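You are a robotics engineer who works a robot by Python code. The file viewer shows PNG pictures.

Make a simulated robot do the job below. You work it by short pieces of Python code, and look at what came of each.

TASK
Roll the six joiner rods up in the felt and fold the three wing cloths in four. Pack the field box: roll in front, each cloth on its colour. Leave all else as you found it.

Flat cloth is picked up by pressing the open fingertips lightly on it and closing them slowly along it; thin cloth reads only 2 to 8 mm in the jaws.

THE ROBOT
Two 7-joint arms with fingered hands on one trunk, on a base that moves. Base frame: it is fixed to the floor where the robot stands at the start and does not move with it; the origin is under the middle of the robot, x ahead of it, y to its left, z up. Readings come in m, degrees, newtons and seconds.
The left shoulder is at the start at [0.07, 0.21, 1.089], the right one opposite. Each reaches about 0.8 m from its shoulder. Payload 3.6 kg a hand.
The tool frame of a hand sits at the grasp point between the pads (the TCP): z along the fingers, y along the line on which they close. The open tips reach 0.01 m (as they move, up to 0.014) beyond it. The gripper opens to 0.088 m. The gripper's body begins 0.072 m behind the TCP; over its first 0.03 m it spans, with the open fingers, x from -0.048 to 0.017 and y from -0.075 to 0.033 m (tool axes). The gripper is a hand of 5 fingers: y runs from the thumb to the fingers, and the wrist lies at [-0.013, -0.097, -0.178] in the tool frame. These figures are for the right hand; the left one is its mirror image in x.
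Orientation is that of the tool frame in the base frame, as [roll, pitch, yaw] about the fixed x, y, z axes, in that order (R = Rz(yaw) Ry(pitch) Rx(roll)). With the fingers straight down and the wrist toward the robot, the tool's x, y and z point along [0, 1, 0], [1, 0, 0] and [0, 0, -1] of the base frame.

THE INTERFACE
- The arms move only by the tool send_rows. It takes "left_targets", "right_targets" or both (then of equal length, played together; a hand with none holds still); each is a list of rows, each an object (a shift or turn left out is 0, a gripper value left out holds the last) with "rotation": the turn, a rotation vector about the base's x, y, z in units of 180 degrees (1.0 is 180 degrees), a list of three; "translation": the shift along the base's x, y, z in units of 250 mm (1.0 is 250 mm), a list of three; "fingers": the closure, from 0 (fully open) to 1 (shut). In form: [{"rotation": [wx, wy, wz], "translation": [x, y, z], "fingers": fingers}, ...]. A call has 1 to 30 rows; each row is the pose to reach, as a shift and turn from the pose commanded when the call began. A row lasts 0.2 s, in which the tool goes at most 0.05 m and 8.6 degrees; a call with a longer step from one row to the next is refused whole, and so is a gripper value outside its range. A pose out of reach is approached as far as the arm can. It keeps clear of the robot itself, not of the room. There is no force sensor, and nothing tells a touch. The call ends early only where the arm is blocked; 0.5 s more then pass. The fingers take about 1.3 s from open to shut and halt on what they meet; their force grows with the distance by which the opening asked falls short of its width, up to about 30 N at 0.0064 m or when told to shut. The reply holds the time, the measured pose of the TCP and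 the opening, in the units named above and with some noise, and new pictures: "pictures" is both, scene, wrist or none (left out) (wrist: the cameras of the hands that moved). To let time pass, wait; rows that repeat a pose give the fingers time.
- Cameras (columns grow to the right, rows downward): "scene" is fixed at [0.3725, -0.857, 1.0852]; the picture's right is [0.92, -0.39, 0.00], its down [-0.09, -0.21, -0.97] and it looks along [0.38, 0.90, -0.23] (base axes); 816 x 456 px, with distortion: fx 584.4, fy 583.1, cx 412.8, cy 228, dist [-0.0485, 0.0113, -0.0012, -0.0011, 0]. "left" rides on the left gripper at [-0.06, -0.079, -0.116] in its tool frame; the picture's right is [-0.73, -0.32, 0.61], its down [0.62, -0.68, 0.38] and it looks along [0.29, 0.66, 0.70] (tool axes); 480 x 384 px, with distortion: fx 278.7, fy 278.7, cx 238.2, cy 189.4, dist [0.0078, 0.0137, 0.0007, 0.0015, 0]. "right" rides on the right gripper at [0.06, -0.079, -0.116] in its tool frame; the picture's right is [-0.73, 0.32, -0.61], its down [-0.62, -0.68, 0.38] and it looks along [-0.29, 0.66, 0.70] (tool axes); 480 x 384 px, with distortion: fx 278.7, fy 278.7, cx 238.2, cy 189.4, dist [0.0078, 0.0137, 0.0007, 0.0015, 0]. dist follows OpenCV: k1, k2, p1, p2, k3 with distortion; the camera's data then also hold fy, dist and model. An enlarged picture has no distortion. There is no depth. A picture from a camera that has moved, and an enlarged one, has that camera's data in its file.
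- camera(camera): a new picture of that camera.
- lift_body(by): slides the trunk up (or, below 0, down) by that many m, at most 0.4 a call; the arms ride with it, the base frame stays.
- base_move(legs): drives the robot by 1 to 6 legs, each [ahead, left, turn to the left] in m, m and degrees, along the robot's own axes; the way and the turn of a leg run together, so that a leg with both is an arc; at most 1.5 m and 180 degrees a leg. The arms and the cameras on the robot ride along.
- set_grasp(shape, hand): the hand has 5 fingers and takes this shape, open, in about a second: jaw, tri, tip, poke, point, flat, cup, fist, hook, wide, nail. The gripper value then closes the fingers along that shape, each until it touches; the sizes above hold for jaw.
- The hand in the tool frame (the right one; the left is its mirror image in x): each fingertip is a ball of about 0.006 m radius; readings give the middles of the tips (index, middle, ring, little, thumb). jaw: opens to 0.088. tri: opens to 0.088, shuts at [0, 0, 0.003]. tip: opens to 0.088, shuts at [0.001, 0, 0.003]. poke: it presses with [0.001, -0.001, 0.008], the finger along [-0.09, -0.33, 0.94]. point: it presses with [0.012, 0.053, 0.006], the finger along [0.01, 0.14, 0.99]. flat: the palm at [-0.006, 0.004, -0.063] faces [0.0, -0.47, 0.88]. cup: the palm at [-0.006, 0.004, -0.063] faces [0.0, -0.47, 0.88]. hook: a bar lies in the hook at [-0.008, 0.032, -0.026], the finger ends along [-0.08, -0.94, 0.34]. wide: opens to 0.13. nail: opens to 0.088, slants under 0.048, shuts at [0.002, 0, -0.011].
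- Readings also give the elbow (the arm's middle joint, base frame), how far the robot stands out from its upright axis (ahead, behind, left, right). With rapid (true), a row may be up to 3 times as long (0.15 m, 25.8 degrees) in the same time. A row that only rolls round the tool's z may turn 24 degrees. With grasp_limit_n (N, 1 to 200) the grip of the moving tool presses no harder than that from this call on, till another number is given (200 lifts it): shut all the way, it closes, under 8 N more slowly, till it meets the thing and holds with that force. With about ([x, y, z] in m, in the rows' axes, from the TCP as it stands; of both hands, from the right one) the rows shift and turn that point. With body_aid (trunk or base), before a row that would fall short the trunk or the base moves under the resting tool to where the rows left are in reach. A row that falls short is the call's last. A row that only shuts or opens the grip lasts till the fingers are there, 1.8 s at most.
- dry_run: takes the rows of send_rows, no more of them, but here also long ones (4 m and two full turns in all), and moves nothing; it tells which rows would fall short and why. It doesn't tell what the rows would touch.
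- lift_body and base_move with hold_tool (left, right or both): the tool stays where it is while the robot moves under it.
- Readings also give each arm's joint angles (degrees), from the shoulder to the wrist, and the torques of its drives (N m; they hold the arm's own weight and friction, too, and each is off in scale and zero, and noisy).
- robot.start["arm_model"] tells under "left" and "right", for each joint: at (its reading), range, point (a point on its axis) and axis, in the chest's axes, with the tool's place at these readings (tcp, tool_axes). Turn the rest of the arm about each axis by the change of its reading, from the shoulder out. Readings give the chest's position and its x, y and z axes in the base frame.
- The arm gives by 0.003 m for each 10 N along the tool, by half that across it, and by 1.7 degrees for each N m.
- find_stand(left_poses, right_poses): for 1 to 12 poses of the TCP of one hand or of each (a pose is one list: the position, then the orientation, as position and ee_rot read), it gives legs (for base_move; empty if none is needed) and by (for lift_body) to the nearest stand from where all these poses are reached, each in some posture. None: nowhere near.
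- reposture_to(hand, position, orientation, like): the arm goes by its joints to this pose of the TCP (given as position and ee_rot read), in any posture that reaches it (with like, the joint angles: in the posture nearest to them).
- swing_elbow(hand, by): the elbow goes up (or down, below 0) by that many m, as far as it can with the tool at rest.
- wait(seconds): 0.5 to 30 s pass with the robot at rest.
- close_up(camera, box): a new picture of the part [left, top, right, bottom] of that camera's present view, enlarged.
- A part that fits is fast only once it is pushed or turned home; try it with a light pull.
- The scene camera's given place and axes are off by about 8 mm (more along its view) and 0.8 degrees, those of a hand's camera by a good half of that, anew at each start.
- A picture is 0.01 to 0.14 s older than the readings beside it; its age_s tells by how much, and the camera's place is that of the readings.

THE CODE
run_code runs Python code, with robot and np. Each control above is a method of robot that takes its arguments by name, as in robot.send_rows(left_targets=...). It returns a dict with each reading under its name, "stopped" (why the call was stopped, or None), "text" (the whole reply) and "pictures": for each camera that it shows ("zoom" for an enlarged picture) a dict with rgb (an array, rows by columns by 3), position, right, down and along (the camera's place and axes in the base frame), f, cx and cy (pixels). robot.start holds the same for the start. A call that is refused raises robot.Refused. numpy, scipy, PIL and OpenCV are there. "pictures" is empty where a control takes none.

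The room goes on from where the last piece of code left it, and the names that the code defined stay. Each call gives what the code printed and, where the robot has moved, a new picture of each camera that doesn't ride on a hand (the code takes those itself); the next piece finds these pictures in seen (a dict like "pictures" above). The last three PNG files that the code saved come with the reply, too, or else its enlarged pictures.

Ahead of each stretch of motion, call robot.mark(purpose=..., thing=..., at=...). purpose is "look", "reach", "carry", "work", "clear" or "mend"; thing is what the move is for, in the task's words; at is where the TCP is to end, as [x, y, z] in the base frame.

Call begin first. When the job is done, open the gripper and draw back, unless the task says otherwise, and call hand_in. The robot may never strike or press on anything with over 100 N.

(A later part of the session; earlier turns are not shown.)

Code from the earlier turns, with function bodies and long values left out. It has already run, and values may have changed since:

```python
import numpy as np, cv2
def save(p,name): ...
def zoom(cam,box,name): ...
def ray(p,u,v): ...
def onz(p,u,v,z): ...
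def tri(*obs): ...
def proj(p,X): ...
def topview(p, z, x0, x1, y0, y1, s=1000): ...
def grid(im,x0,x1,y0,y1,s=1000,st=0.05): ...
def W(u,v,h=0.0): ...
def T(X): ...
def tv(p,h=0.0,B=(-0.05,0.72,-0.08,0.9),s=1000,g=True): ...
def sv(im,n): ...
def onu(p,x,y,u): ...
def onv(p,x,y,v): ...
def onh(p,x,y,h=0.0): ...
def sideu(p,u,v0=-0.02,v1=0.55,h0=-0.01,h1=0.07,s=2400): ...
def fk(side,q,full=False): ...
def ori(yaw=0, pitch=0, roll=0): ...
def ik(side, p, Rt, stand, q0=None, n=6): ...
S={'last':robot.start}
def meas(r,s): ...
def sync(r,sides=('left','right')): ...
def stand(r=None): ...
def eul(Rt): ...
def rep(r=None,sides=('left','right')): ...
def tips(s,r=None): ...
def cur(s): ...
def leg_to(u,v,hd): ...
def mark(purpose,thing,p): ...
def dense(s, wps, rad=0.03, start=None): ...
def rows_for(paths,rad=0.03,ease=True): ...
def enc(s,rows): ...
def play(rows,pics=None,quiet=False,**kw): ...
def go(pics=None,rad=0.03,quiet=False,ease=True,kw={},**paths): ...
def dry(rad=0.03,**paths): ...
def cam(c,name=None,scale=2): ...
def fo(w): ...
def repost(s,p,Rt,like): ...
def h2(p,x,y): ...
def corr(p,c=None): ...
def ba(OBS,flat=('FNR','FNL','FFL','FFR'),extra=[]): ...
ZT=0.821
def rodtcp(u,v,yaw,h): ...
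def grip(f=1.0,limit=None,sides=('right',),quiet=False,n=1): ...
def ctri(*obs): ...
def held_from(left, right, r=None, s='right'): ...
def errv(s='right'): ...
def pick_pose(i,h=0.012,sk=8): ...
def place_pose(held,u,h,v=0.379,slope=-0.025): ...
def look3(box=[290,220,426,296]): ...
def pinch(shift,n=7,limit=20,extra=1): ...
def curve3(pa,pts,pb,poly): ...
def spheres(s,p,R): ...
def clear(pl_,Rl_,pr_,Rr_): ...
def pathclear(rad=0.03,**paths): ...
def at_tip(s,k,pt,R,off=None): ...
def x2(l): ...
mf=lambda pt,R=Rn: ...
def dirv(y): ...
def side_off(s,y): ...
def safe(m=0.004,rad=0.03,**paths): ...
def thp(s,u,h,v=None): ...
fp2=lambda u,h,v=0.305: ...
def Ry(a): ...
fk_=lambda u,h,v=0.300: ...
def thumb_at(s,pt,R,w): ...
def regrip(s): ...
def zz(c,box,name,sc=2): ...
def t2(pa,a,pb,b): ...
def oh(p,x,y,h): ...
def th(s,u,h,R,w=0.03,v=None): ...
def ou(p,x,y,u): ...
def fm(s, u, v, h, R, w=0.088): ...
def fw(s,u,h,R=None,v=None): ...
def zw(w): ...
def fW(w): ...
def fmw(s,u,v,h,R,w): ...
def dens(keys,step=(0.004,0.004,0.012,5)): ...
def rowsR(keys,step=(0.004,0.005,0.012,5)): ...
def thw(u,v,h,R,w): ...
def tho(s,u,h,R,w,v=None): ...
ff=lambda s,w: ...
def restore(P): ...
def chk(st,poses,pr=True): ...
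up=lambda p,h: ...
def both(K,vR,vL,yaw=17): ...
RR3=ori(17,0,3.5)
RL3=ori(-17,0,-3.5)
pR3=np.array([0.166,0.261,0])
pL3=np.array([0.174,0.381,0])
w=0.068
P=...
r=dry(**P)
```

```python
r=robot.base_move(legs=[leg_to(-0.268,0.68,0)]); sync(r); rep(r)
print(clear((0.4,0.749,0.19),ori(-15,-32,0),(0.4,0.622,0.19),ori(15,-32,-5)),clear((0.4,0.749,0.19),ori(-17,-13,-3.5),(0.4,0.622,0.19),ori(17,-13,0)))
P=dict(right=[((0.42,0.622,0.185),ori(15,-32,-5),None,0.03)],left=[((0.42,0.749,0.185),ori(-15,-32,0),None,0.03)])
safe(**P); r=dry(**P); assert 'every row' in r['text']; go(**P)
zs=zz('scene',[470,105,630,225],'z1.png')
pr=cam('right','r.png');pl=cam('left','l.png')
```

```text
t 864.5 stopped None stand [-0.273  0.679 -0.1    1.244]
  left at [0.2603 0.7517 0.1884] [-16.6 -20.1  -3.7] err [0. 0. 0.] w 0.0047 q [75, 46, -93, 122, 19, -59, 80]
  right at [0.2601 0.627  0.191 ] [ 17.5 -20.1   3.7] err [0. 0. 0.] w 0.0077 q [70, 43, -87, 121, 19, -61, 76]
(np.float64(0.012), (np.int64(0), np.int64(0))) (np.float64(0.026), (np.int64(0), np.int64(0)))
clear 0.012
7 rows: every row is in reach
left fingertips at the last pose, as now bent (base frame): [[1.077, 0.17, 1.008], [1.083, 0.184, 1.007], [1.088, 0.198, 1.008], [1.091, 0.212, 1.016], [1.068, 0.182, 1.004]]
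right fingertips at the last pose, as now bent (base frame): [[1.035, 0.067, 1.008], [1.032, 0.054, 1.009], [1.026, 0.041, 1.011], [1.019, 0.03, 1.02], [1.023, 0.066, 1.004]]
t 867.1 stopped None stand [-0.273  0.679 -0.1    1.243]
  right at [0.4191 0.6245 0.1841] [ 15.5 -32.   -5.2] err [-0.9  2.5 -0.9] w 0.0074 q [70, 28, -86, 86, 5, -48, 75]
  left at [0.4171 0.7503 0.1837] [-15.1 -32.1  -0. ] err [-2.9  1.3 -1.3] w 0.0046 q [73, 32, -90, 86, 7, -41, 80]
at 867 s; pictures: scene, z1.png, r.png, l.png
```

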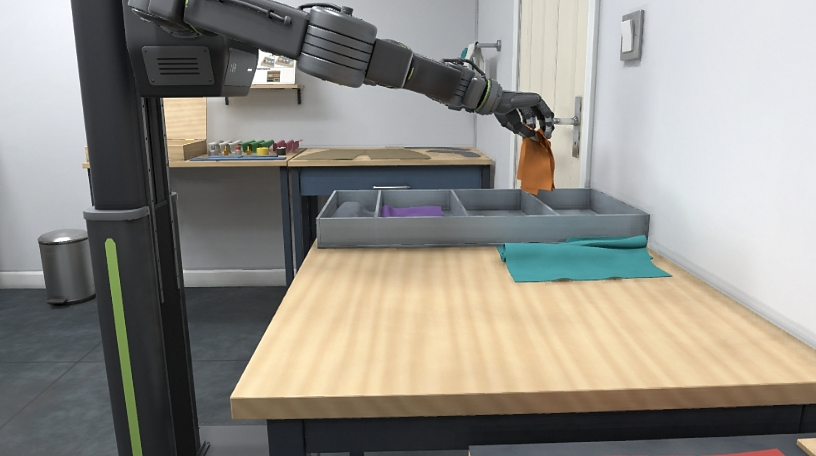

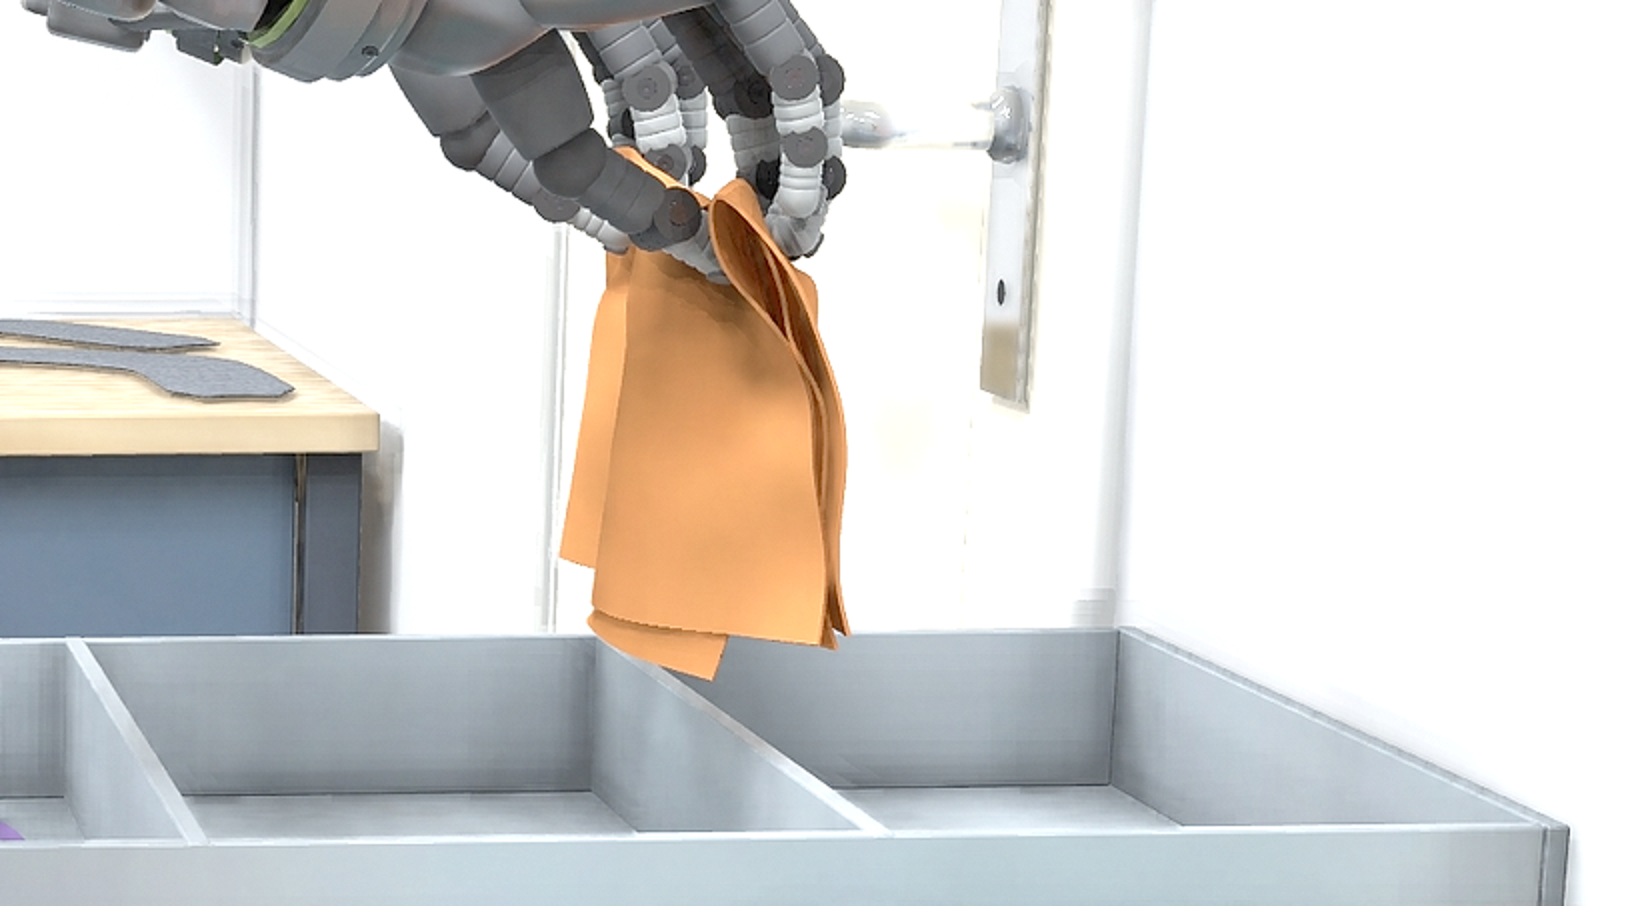

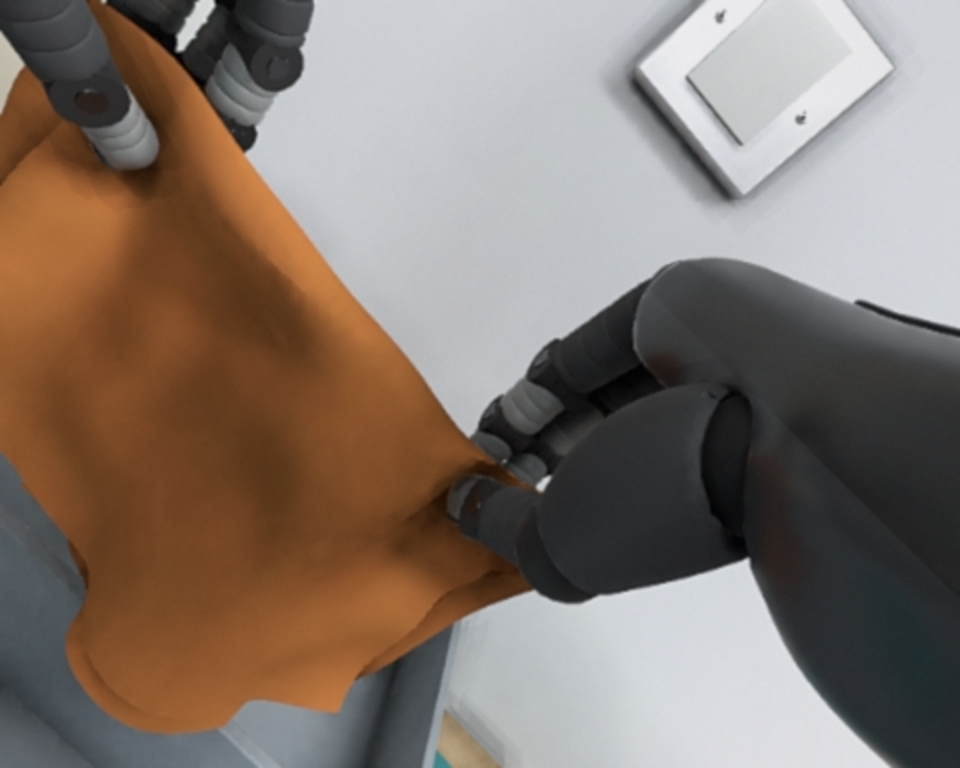

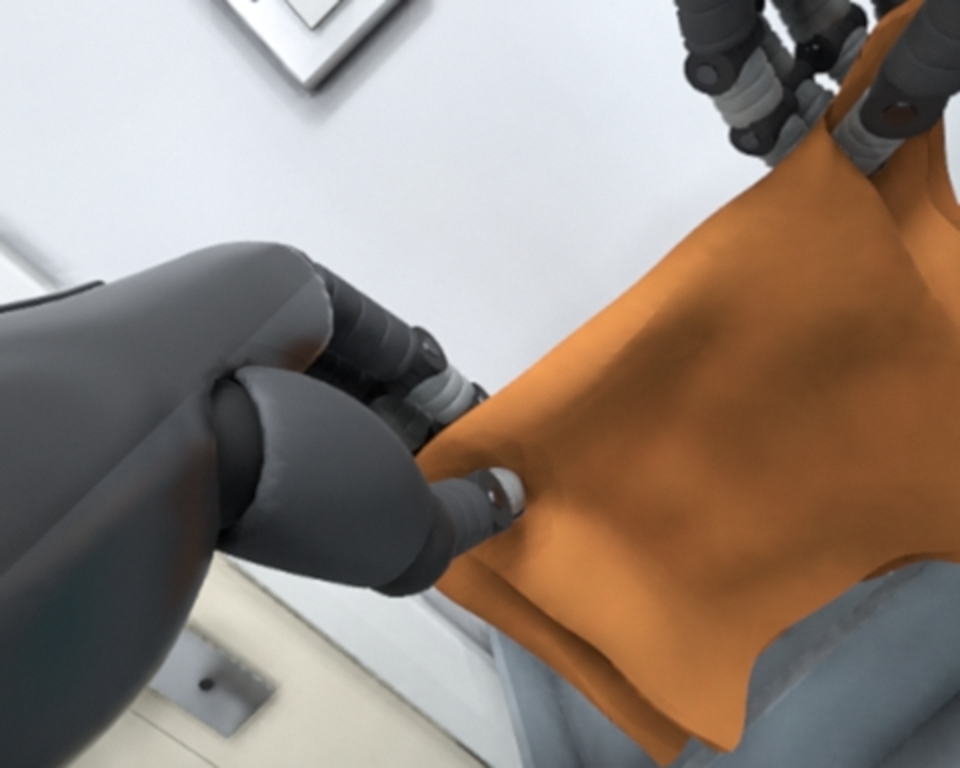

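```python
print(stand())
for s in ('left','right'):
    print(s, cur(s))
p=cam('scene','sc.png')
import inspect
cam('left','l.png'); cam('right','r.png')
```

```text
(np.float64(-0.2728), np.float64(0.6791), np.float64(-0.09999999999999787), 1.2431)
left (array([0.42 , 0.749, 0.185]), array([[ 2.58819045e-01,  8.19151558e-01,  5.11862703e-01],
       [ 9.65925826e-01, -2.19490998e-01, -1.37153198e-01],
       [-5.55111512e-17,  5.29919264e-01, -8.48048096e-01]]))
right (array([0.42 , 0.622, 0.185]), array([[-0.21322239,  0.81915156,  0.53247248],
       [ 0.97420388,  0.219491  ,  0.05244531],
       [-0.07391226,  0.52991926, -0.84482102]]))
at 867 s; pictures: sc.png, l.png, r.png
```

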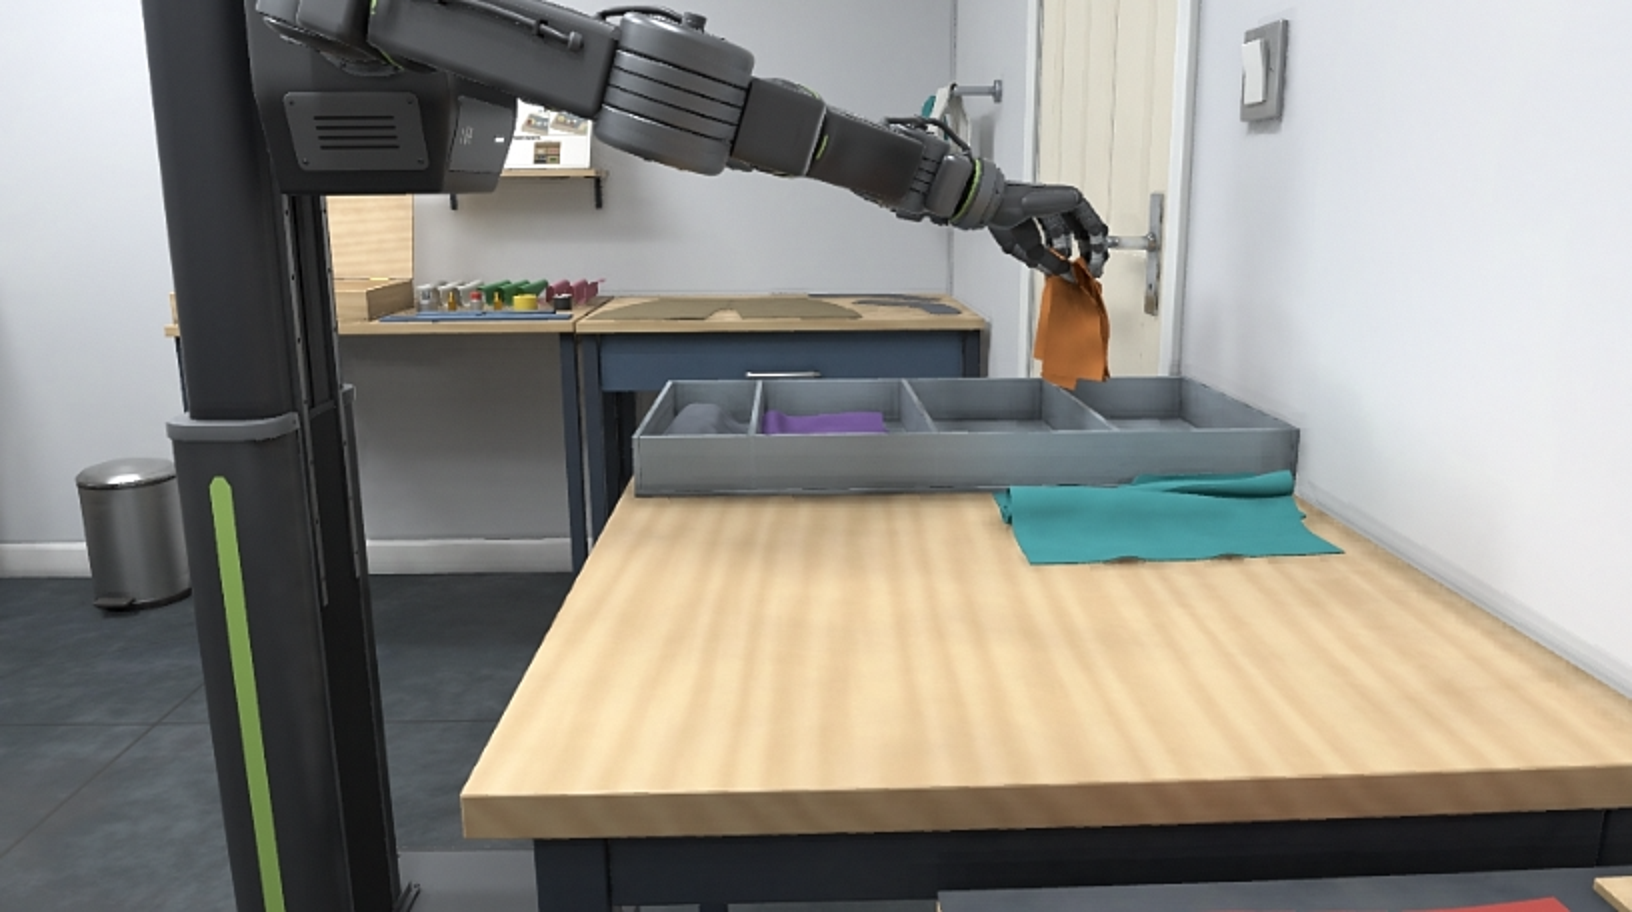

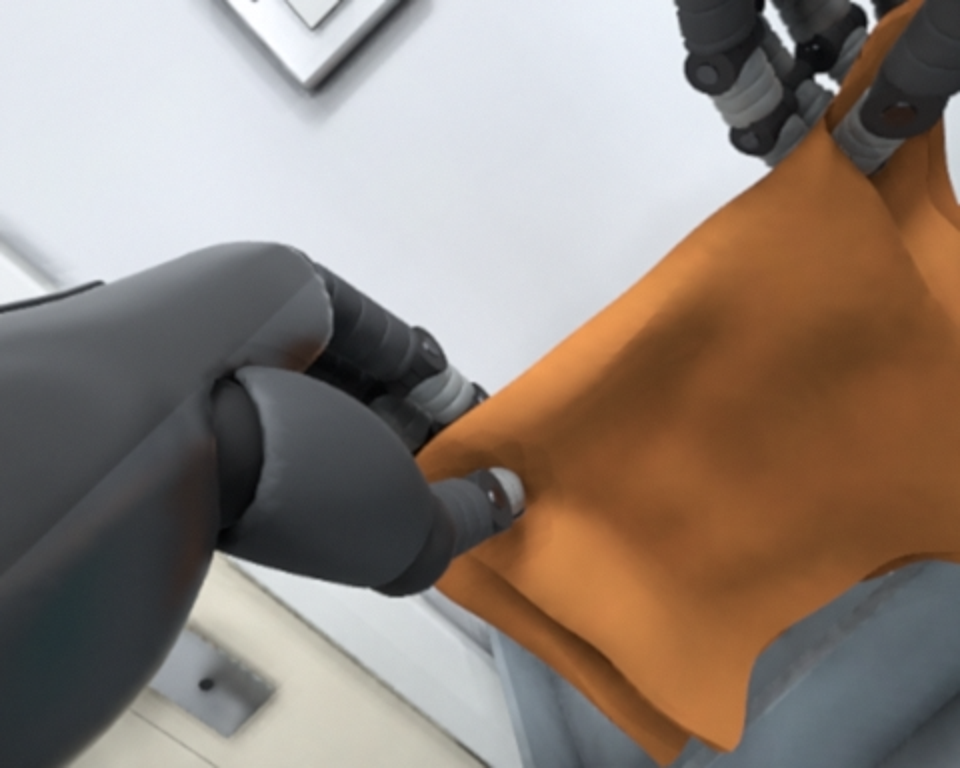

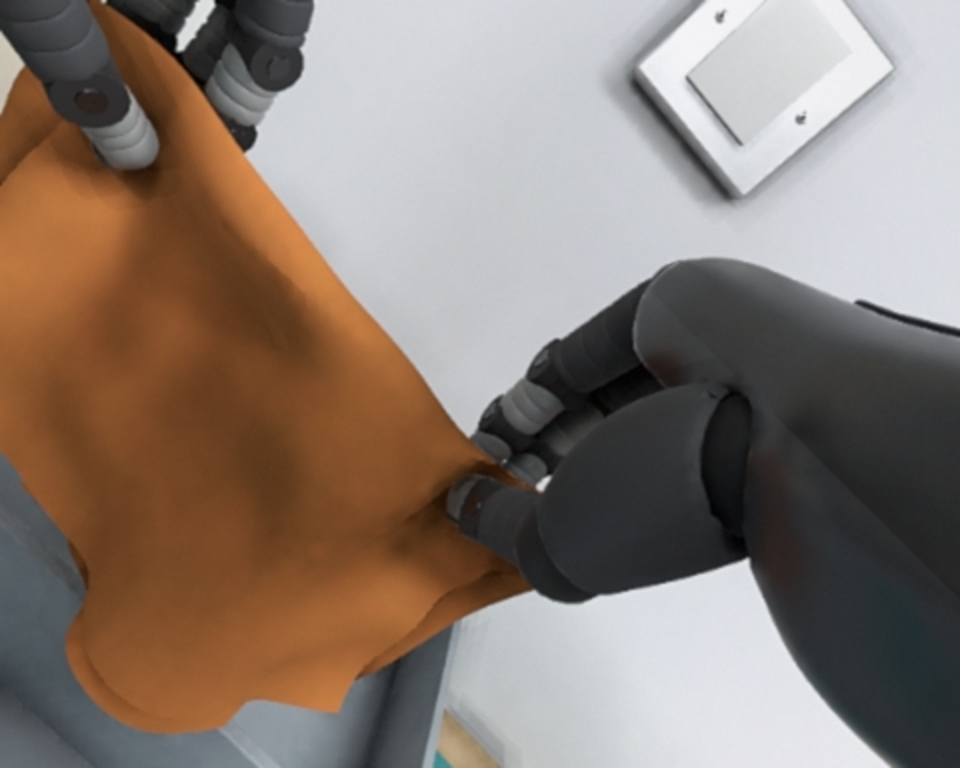

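```python
a=zz('scene',[480,100,600,210],'a.png')
b=zz('right',[0,160,280,384],'b.png')
c=zz('left',[200,160,480,384],'c.png')
print(ZT, S['last'].keys())
```

```text
0.821 dict_keys(['stopped', 'text', 'clock', 'left_position', 'left_ee_rot', 'left_width', 'left_shape', 'left_fingertips', 'left_joint angles', 'left_joint torques', 'left_elbow', 'right_position', 'right_ee_rot', 'right_width', 'right_shape', 'right_fingertips', 'right_joint angles', 'right_joint torques', 'right_elbow', "left joints allow a turn about the tool's z of", "right joints allow a turn about the tool's z of", 'trunk travel left (down, up)', 'robot x, y, heading', 'stands out', 'chest position', 'chest axes', 'pictures'])
at 867 s; pictures: a.png, b.png, c.png
```

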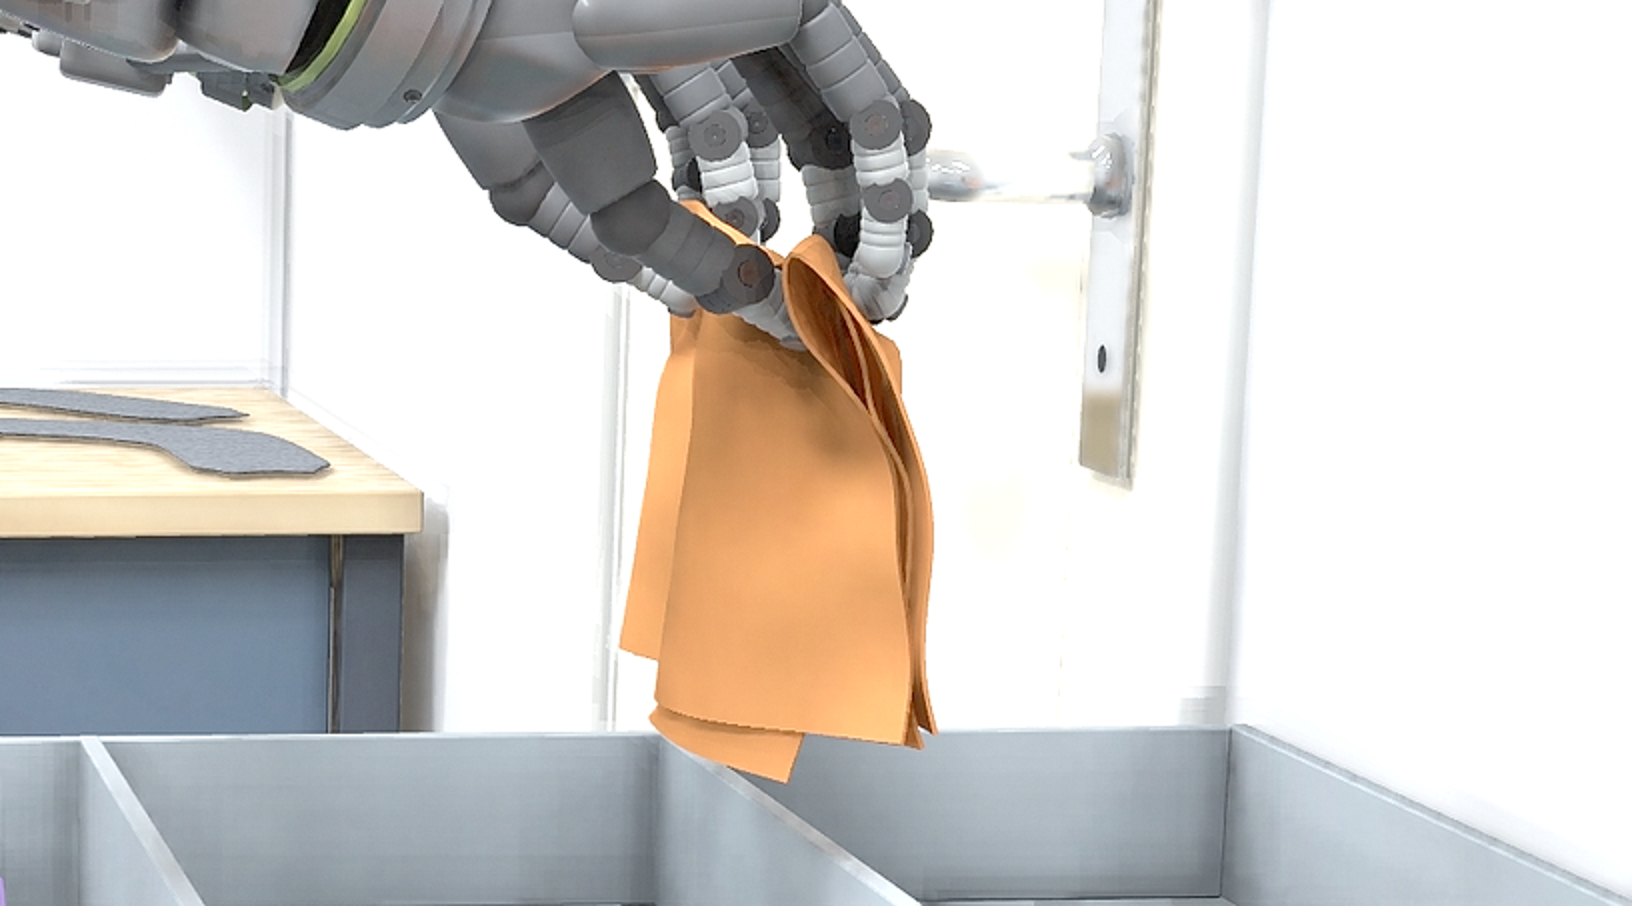

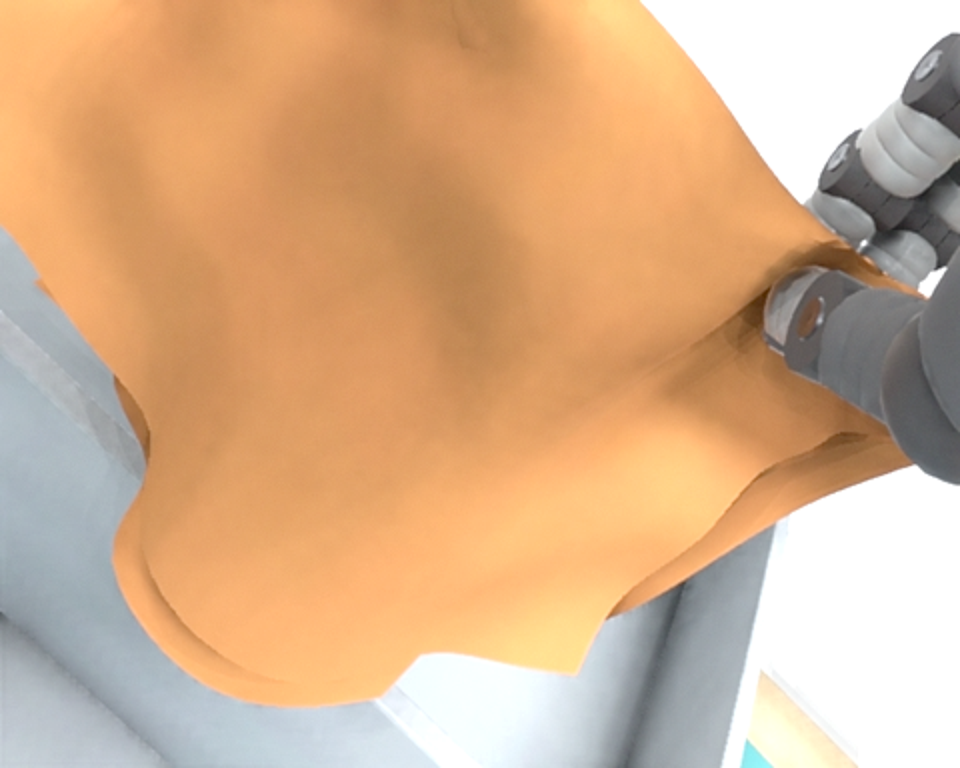

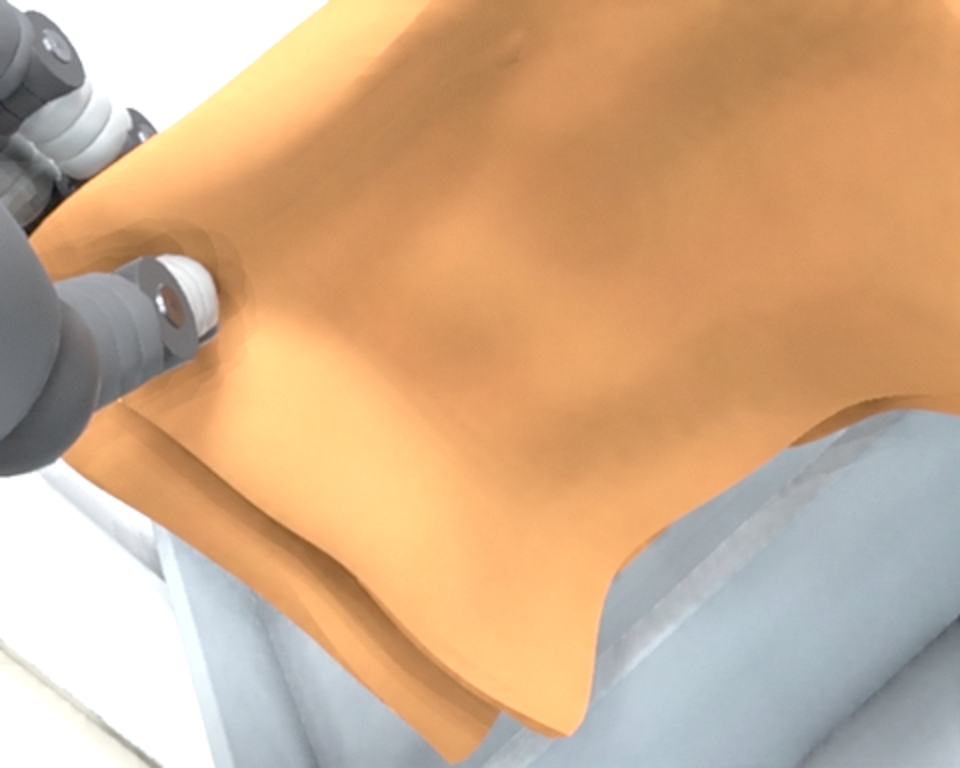

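```python
print('outer near corner',t2(a,(905,742),b,(578,673)))
print('inner near corner',t2(a,(788,782),b,(385,695)))
print('left near corner',t2(a,(620,650),c,(570,735)))
# trace of lower edge in right picture on plane h~0.085
for px in [(0,232),(60,315),(115,375),(148,440),(142,520),(160,600),(220,660),(290,682),(350,675),(420,655),(500,662),(578,673)]:
    print(px, oh(b,*px,0.086))
print()
for px in [(570,735),(595,650),(615,575),(665,528),(790,445),(890,397),(955,395),(460,762)]:
    print(px, oh(c,*px,0.088))
print(tips('right'),tips('left'))
```

```text
outer near corner (array([0.4352, 0.5933, 0.0897]), np.float64(0.0005))
inner near corner (array([0.4154, 0.6199, 0.0763]), np.float64(0.0003))
left near corner (array([0.4013, 0.7506, 0.089 ]), np.float64(0.0007))
(0, 232) [0.4196 0.723  0.086 ]
(60, 315) [0.4163 0.7054 0.086 ]
(115, 375) [0.4154 0.6919 0.086 ]
(148, 440) [0.4111 0.6798 0.086 ]
(142, 520) [0.4009 0.6702 0.086 ]
(160, 600) [0.3941 0.6593 0.086 ]
(220, 660) [0.3937 0.6466 0.086 ]
(290, 682) [0.3985 0.6362 0.086 ]
(350, 675) [0.4059 0.6292 0.086 ]
(420, 655) [0.4173 0.6211 0.086 ]
(500, 662) [0.4277 0.6074 0.086 ]
(578, 673) [0.4386 0.5917 0.086 ]

(570, 735) [0.4025 0.7507 0.088 ]
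(595, 650) [0.4102 0.739  0.088 ]
(615, 575) [0.4178 0.7281 0.088 ]
(665, 528) [0.4179 0.7161 0.088 ]
(790, 445) [0.4136 0.6914 0.088 ]
(890, 397) [0.408  0.6755 0.088 ]
(955, 395) [0.4012 0.6701 0.088 ]
(460, 762) [0.4117 0.769  0.088 ]
[[0.4287 0.6311 0.1868]
 [0.4297 0.6172 0.1879]
 [0.4291 0.6036 0.1894]
 [0.4257 0.5909 0.1984]
 [0.4173 0.6264 0.1829]] [[0.4264 0.7415 0.1864]
 [0.4275 0.7565 0.1855]
 [0.4257 0.7723 0.1852]
 [0.4243 0.7856 0.1939]
 [0.4145 0.7486 0.1834]]
at 867 s; pictures: none, as the robot has not moved
```

```python
print(S['last']['text'])
st=stand()
for cz in (1.16,1.12,1.08,1.04):
    print('chest',cz)
    poses=[]
    for u,h,pt in [(0.565,0.16,-40),(0.565,0.115,-40),(0.52,0.07,-30),(0.475,0.033,-12)]:
        poses+=[('right',np.array((u,0.622,h)),ori(15,pt,0)),('left',np.array((u,0.750,h)),ori(-15,pt,0))]
    chk((st[0],st[1],st[2],cz),poses)
for pt in (-40,-30,-20,-12):
    print(pt,[clear((0.5,0.750,0.1),ori(-y,pt,-r),(0.5,0.622,0.1),ori(y,pt,r))[0] for y,r in [(15,0),(15,-3),(17,0),(17,2),(17,3.5)]])
```

```text
clock: 867.1
left_position: [1.0699, 0.1817, 1.0047]
left_ee_rot: [147.9, 0.0, 53.1]
left_width: 0.0046
left_shape: jaw
left_fingertips: [[-0.006, 0.0109, 0.0037], [0.0087, 0.0081, 0.003], [0.0235, 0.003, 0.0001], [0.036, 0.0035, -0.0098], [-0.0023, -0.0019, -0.0008]]
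left_joint angles: [72.8, 31.7, -89.7, 86.3, 6.6, -40.7, 80.3]
left_joint torques: [13.81, 2.5, 5.91, -1.02, -0.66, -0.52, 0.07]
left_elbow: [0.844, 0.5726, 1.1635]
right_position: [1.025, 0.0642, 1.0051]
right_ee_rot: [147.9, 4.4, 80.9]
right_width: 0.0074
right_shape: jaw
right_fingertips: [[0.0041, 0.0108, 0.0032], [-0.0097, 0.0091, 0.0021], [-0.0229, 0.0063, -0.0002], [-0.0352, 0.0054, -0.0103], [0.0023, -0.0016, 0.0002]]
right_joint angles: [70.5, 28.1, -86.2, 85.7, 5.2, -47.6, 75.1]
right_joint torques: [15.36, 1.77, 8.59, 0.44, -0.56, -0.83, -0.03]
right_elbow: [0.5956, -0.0586, 1.1516]
left joints allow a turn about the tool's z of: [120.0, -130.0]
right joints allow a turn about the tool's z of: [50.0, -120.0]
trunk travel left (down, up): [-0.779, 0.161]
robot x, y, heading: [0.4029, 0.3718, -21.9]
stands out: [0.719, 0.267, 0.412, 0.396]
chest position: [0.4083, 0.3715, 1.2431]
chest axes: [[0.9286, -0.3711, -0.0036], [0.3711, 0.9286, -0.0001], [0.0034, -0.0012, 1.0]]
chest 1.16
   right [0.565 0.622 0.16 ] [78, -4, -70, 11, 73, -5, -5] 0.007 0.5 margin 9.0
   left [0.565 0.75  0.16 ] [83, -3, -123, 11, 41, 2, 79] 0.0048 0.4 margin 9.0
   right [0.565 0.622 0.115] [74, -4, -74, 11, -9, 0, 79] 0.0163 0.9 margin 9.0
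   left [0.565 0.75  0.115] [74, -2, -75, 11, -19, 1, 90] 0.0139 0.8 margin 9.0
   right [0.52  0.622 0.07 ] [70, 4, -74, 29, 34, -15, 36] 0.0 0.0 margin 27.0
   left [0.52 0.75 0.07] [70, 7, -78, 32, 34, -15, 40] 0.0 0.0 margin 30.0
   right [0.475 0.622 0.033] [70, 6, -75, 36, 51, -34, 24] 0.0 0.0 margin 29.0
   left [0.475 0.75  0.033] [72, 9, -81, 38, 54, -33, 26] 0.0 0.0 margin 32.0
chest 1.12
   right [0.565 0.622 0.16 ] [82, -4, -72, 11, 75, -9, -5] 0.0017 0.1 margin 9.0
   left [0.565 0.75  0.16 ] [81, 0, -70, 16, 66, -10, 2] 0.0 0.0 margin 14.0
   right [0.565 0.622 0.115] [82, -4, -116, 11, 65, 0, 48] 0.0079 0.6 margin 9.0
   left [0.565 0.75  0.115] [82, -3, -121, 11, 48, 2, 70] 0.0056 0.4 margin 9.0
   right [0.52  0.622 0.07 ] [71, 8, -70, 39, 33, -22, 36] 0.0 0.0 margin 31.0
   left [0.52 0.75 0.07] [73, 11, -78, 41, 35, -21, 41] 0.0 0.0 margin 34.0
   right [0.475 0.622 0.033] [74, 10, -77, 43, 51, -39, 27] 0.0 0.0 margin 33.0
   left [0.475 0.75  0.033] [74, 12, -79, 45, 53, -39, 28] 0.0 0.0 margin 35.0
chest 1.08
   right [0.565 0.622 0.16 ] [84, -1, -67, 18, 57, -15, 10] 0.0 0.0 margin 16.0
   left [0.565 0.75  0.16 ] [85, 4, -76, 24, 58, -14, 18] 0.0 0.0 margin 22.0
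   right [0.565 0.622 0.115] [81, -4, -72, 11, 75, -8, -5] 0.0022 0.2 margin 9.0
   left [0.565 0.75  0.115] [81, -2, -71, 13, 77, -9, -8] 0.0001 0.0 margin 11.0
   right [0.52  0.622 0.07 ] [74, 10, -70, 44, 35, -28, 35] 0.0 0.0 margin 33.0
   left [0.52 0.75 0.07] [79, 14, -84, 46, 40, -24, 44] 0.0 0.0 margin 37.0
   right [0.475 0.622 0.033] [77, 12, -77, 47, 53, -44, 28] 0.0 0.0 margin 35.0
   left [0.475 0.75  0.033] [78, 14, -78, 49, 54, -43, 28] 0.0 0.0 margin 37.0
chest 1.04
   right [0.565 0.622 0.16 ] [87, 0, -67, 19, 58, -19, 9] 0.0 0.0 margin 17.0
   left [0.565 0.75  0.16 ] [87, 4, -70, 24, 58, -19, 13] 0.0 0.0 margin 22.0
   right [0.565 0.622 0.115] [83, -1, -67, 18, 58, -14, 9] 0.0 0.0 margin 16.0
   left [0.565 0.75  0.115] [83, 3, -71, 23, 55, -15, 16] 0.0 0.0 margin 21.0
   right [0.52  0.622 0.07 ] [77, 12, -69, 47, 38, -32, 33] 0.0 0.0 margin 35.0
   left [0.52 0.75 0.07] [79, 14, -75, 48, 41, -31, 36] 0.0 0.0 margin 37.0
   right [0.475 0.622 0.033] [82, 13, -79, 49, 57, -47, 29] 0.0 0.0 margin 34.0
   left [0.475 0.75  0.033] [83, 15, -81, 51, 59, -46, 29] 0.0 0.0 margin 35.0
-40 [np.float64(0.028), np.float64(0.014), np.float64(0.039), np.float64(0.049), np.float64(0.056)]
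-30 [np.float64(0.023), np.float64(0.01), np.float64(0.034), np.float64(0.043), np.float64(0.05)]
-20 [np.float64(0.016), np.float64(0.003), np.float64(0.026), np.float64(0.035), np.float64(0.042)]
-12 [np.float64(0.009), np.float64(-0.004), np.float64(0.018), np.float64(0.027), np.float64(0.033)]
at 867 s; pictures: none, as the robot has not moved
```

```python
mark('carry','orange wing cloth',(0.475,0.686,0.033))
chk((st[0],st[1],st[2],1.05),[(s,*cur(s)) for s in ('left','right')])
P0={s:[(cur(s)[0].copy(),cur(s)[1].copy())] for s in ('left','right')}
r=robot.lift_body(by=-0.19,hold_tool='both'); sync(r); rep(r); print(r['stopped'],stand(), T(r['left_elbow']),T(r['right_elbow']))
for s in ('left','right'): print(cur(s)[0])
P=dict(right=[((0.55,0.617,0.175),ori(15,-38,-2),1,0.025),((0.564,0.616,0.145),ori(15,-40,-1),1,0.015),((0.564,0.616,0.112),ori(15,-39,0),1,0.012),((0.553,0.618,0.098),ori(15,-37,0),1,0.008)],
       left=[((0.55,0.745,0.175),ori(-15,-38,0),1,0.025),((0.564,0.745,0.145),ori(-15,-40,0),1,0.015),((0.564,0.745,0.112),ori(-15,-39,0),1,0.012),((0.553,0.747,0.098),ori(-15,-37,0),1,0.008)])
safe(**P); r=dry(**P)
```

```text
left [0.42  0.749 0.185] [94, 33, -87, 89, 39, -49, 61] 0.0 0.0 margin 32.0
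   right [0.42  0.622 0.185] [95, 29, -88, 88, 35, -54, 63] 0.0 0.0 margin 27.0
t 870.8 stopped None stand [-0.273  0.679 -0.1    1.052]
  left at [0.4191 0.7485 0.1848] [-15.1 -32.1  -0. ] err [0. 0. 0.] w 0.0046 q [96, 34, -89, 92, 37, -49, 64]
  right at [0.419  0.6241 0.1842] [ 15.4 -31.9  -5.2] err [0. 0. 0.] w 0.0073 q [91, 30, -81, 91, 32, -58, 59]
None (np.float64(-0.2728), np.float64(0.6791), np.float64(-0.09999999999999787), 1.0521) [0.0687 1.0373 0.2631] [0.0779 0.345  0.2437]
[0.4191 0.7485 0.1848]
[0.419  0.6241 0.1842]
clear 0.012
14 rows: every row is in reach
left fingertips at the last pose, as now bent (base frame): [[1.2, 0.12, 0.922], [1.206, 0.133, 0.921], [1.21, 0.148, 0.92], [1.214, 0.162, 0.929], [1.192, 0.131, 0.917]]
right fingertips at the last pose, as now bent (base frame): [[1.158, 0.012, 0.924], [1.154, -0.001, 0.923], [1.149, -0.015, 0.923], [1.141, -0.026, 0.931], [1.145, 0.011, 0.918]]
at 871 s; pictures: scene
```

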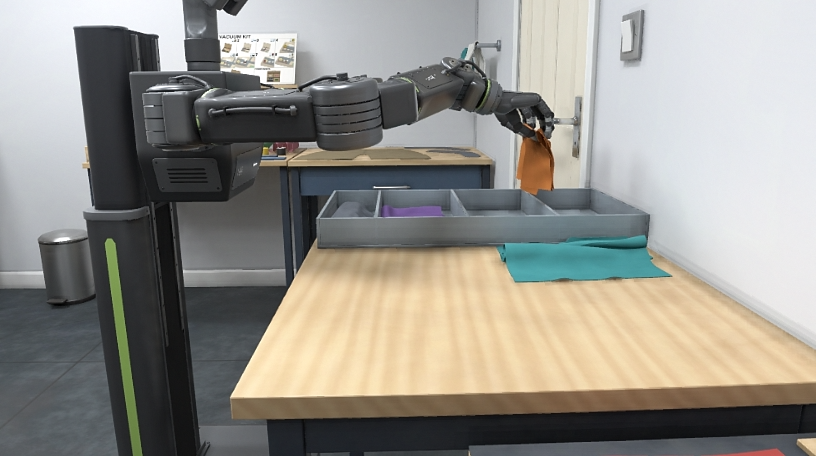

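```python
r=go(**P)
print(T(r['left_elbow']),T(r['right_elbow']))
a=zz('scene',[520,120,680,250],'a.png'); pl=cam('left','l.png'); pr=cam('right','r.png')
```

```text
t 874.2 stopped None stand [-0.273  0.679 -0.1    1.053]
  right at [0.5545 0.6186 0.0989] [ 14.7 -37.3   0. ] err [1.5 0.6 0.9] w 0.0066 q [82, 9, -81, 37, 38, -19, 43]
  left at [0.5535 0.7466 0.0982] [-15.2 -37.3   0. ] err [ 0.5 -0.4  0.2] w 0.0046 q [85, 10, -89, 38, 40, -17, 49]
[0.1021 0.9155 0.2062] [0.1032 0.449  0.2005]
at 874 s; pictures: scene, a.png, l.png, r.png
```

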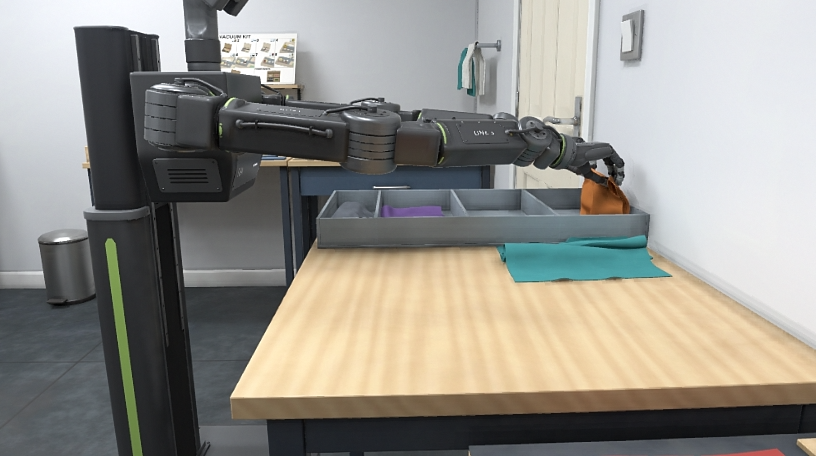

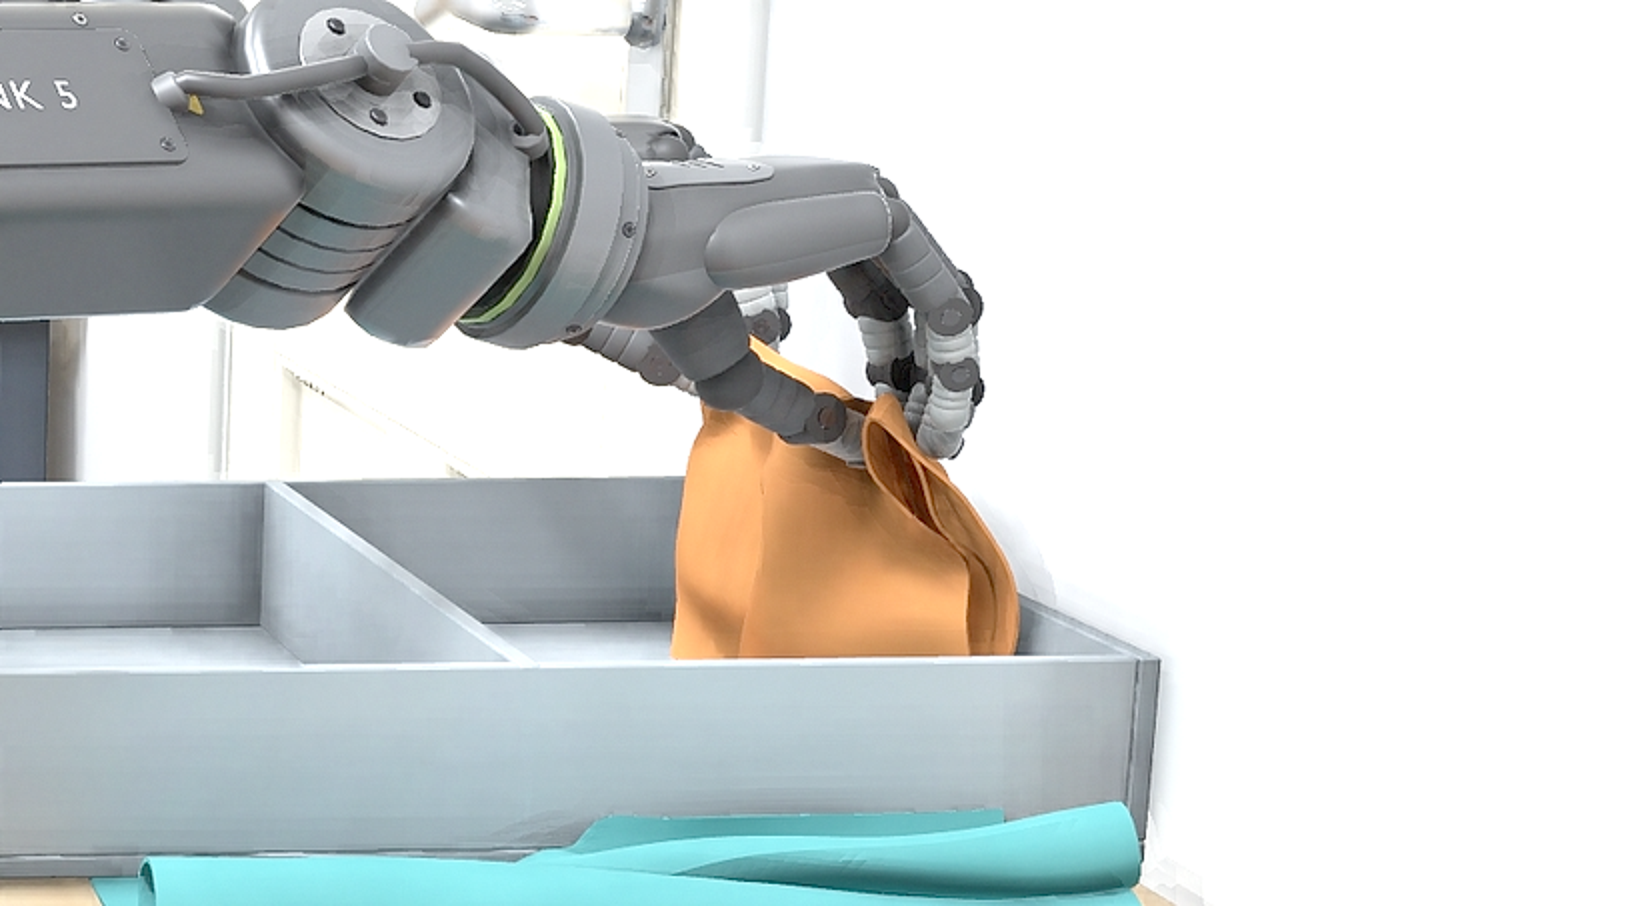

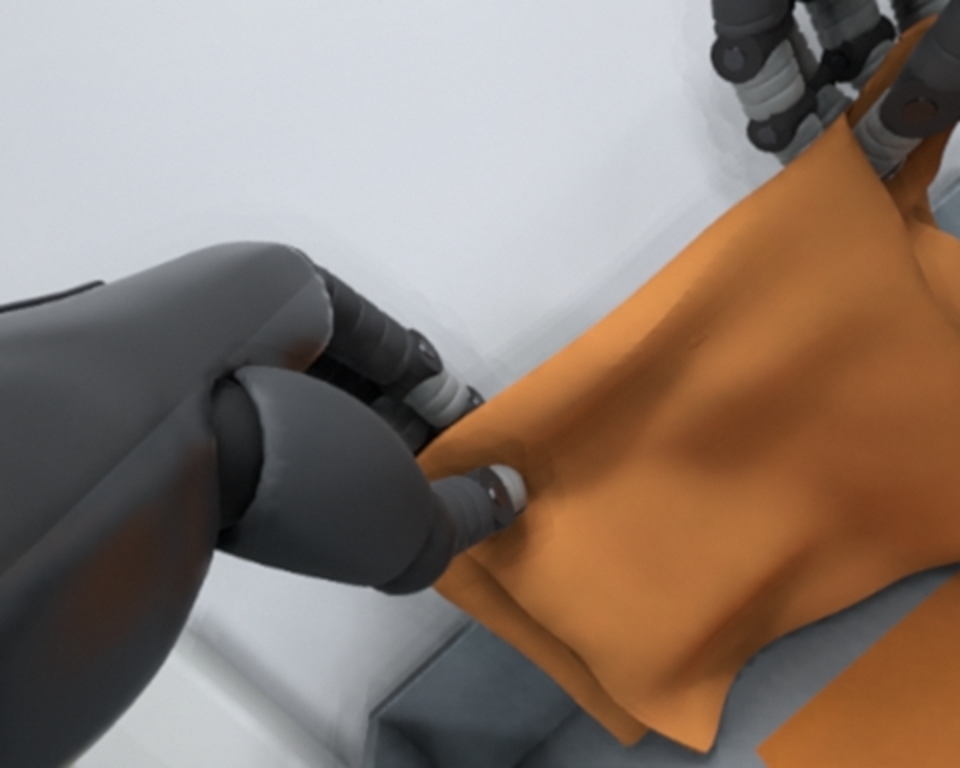

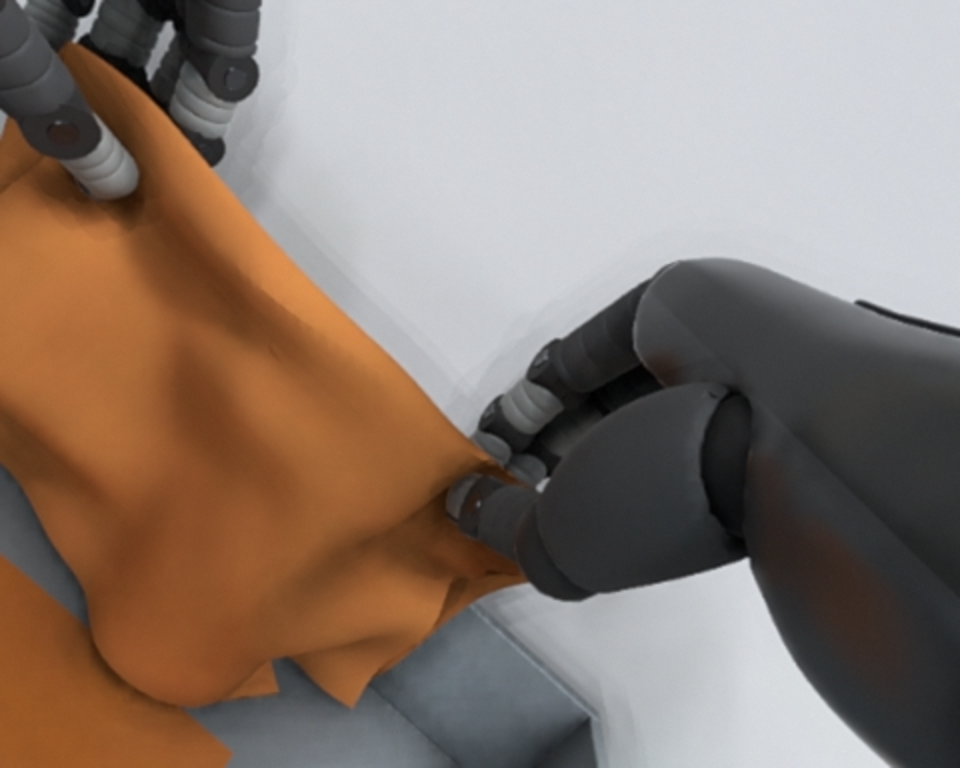

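```python
for px in [(0,465),(50,545),(88,610),(100,655),(150,697),(195,707),(235,697),(277,692),(272,662),(300,665),(355,707),(375,675)]:
    print(px, oh(pr,*px,0.007))
print()
for px in [(708,750),(730,690),(770,640),(860,600),(950,567),(632,744)]:
    print(px, oh(pl,*px,0.007))
print('patch',oh(pl,757,748,0.0055),oh(pr,231,755,0.0055))
print('box corners',oh(pl,370,717,0.052),oh(pr,595,720,0.052))
b=zz('right',[0,200,260,384],'b.png')
```

```text
(0, 465) [0.5581 0.7242 0.007 ]
(50, 545) [0.549  0.6955 0.007 ]
(88, 610) [0.5419 0.6745 0.007 ]
(100, 655) [0.5349 0.6633 0.007 ]
(150, 697) [0.5352 0.6469 0.007 ]
(195, 707) [0.5411 0.6365 0.007 ]
(235, 697) [0.5513 0.6295 0.007 ]
(277, 692) [0.5622 0.6201 0.007 ]
(272, 662) [0.5695 0.6266 0.007 ]
(300, 665) [0.5763 0.6184 0.007 ]
(355, 707) [0.5787 0.5951 0.007 ]
(375, 675) [0.597  0.5927 0.007 ]

(708, 750) [0.5468 0.7515 0.007 ]
(730, 690) [0.556  0.7369 0.007 ]
(770, 640) [0.5597 0.7186 0.007 ]
(860, 600) [0.5504 0.6936 0.007 ]
(950, 567) [0.5411 0.6733 0.007 ]
(632, 744) [0.5646 0.7705 0.007 ]
patch [0.5397 0.7407 0.0055] [0.5392 0.6212 0.0055]
box corners [0.6012 0.8419 0.052 ] [0.5965 0.5262 0.052 ]
at 874 s; pictures: b.png
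```

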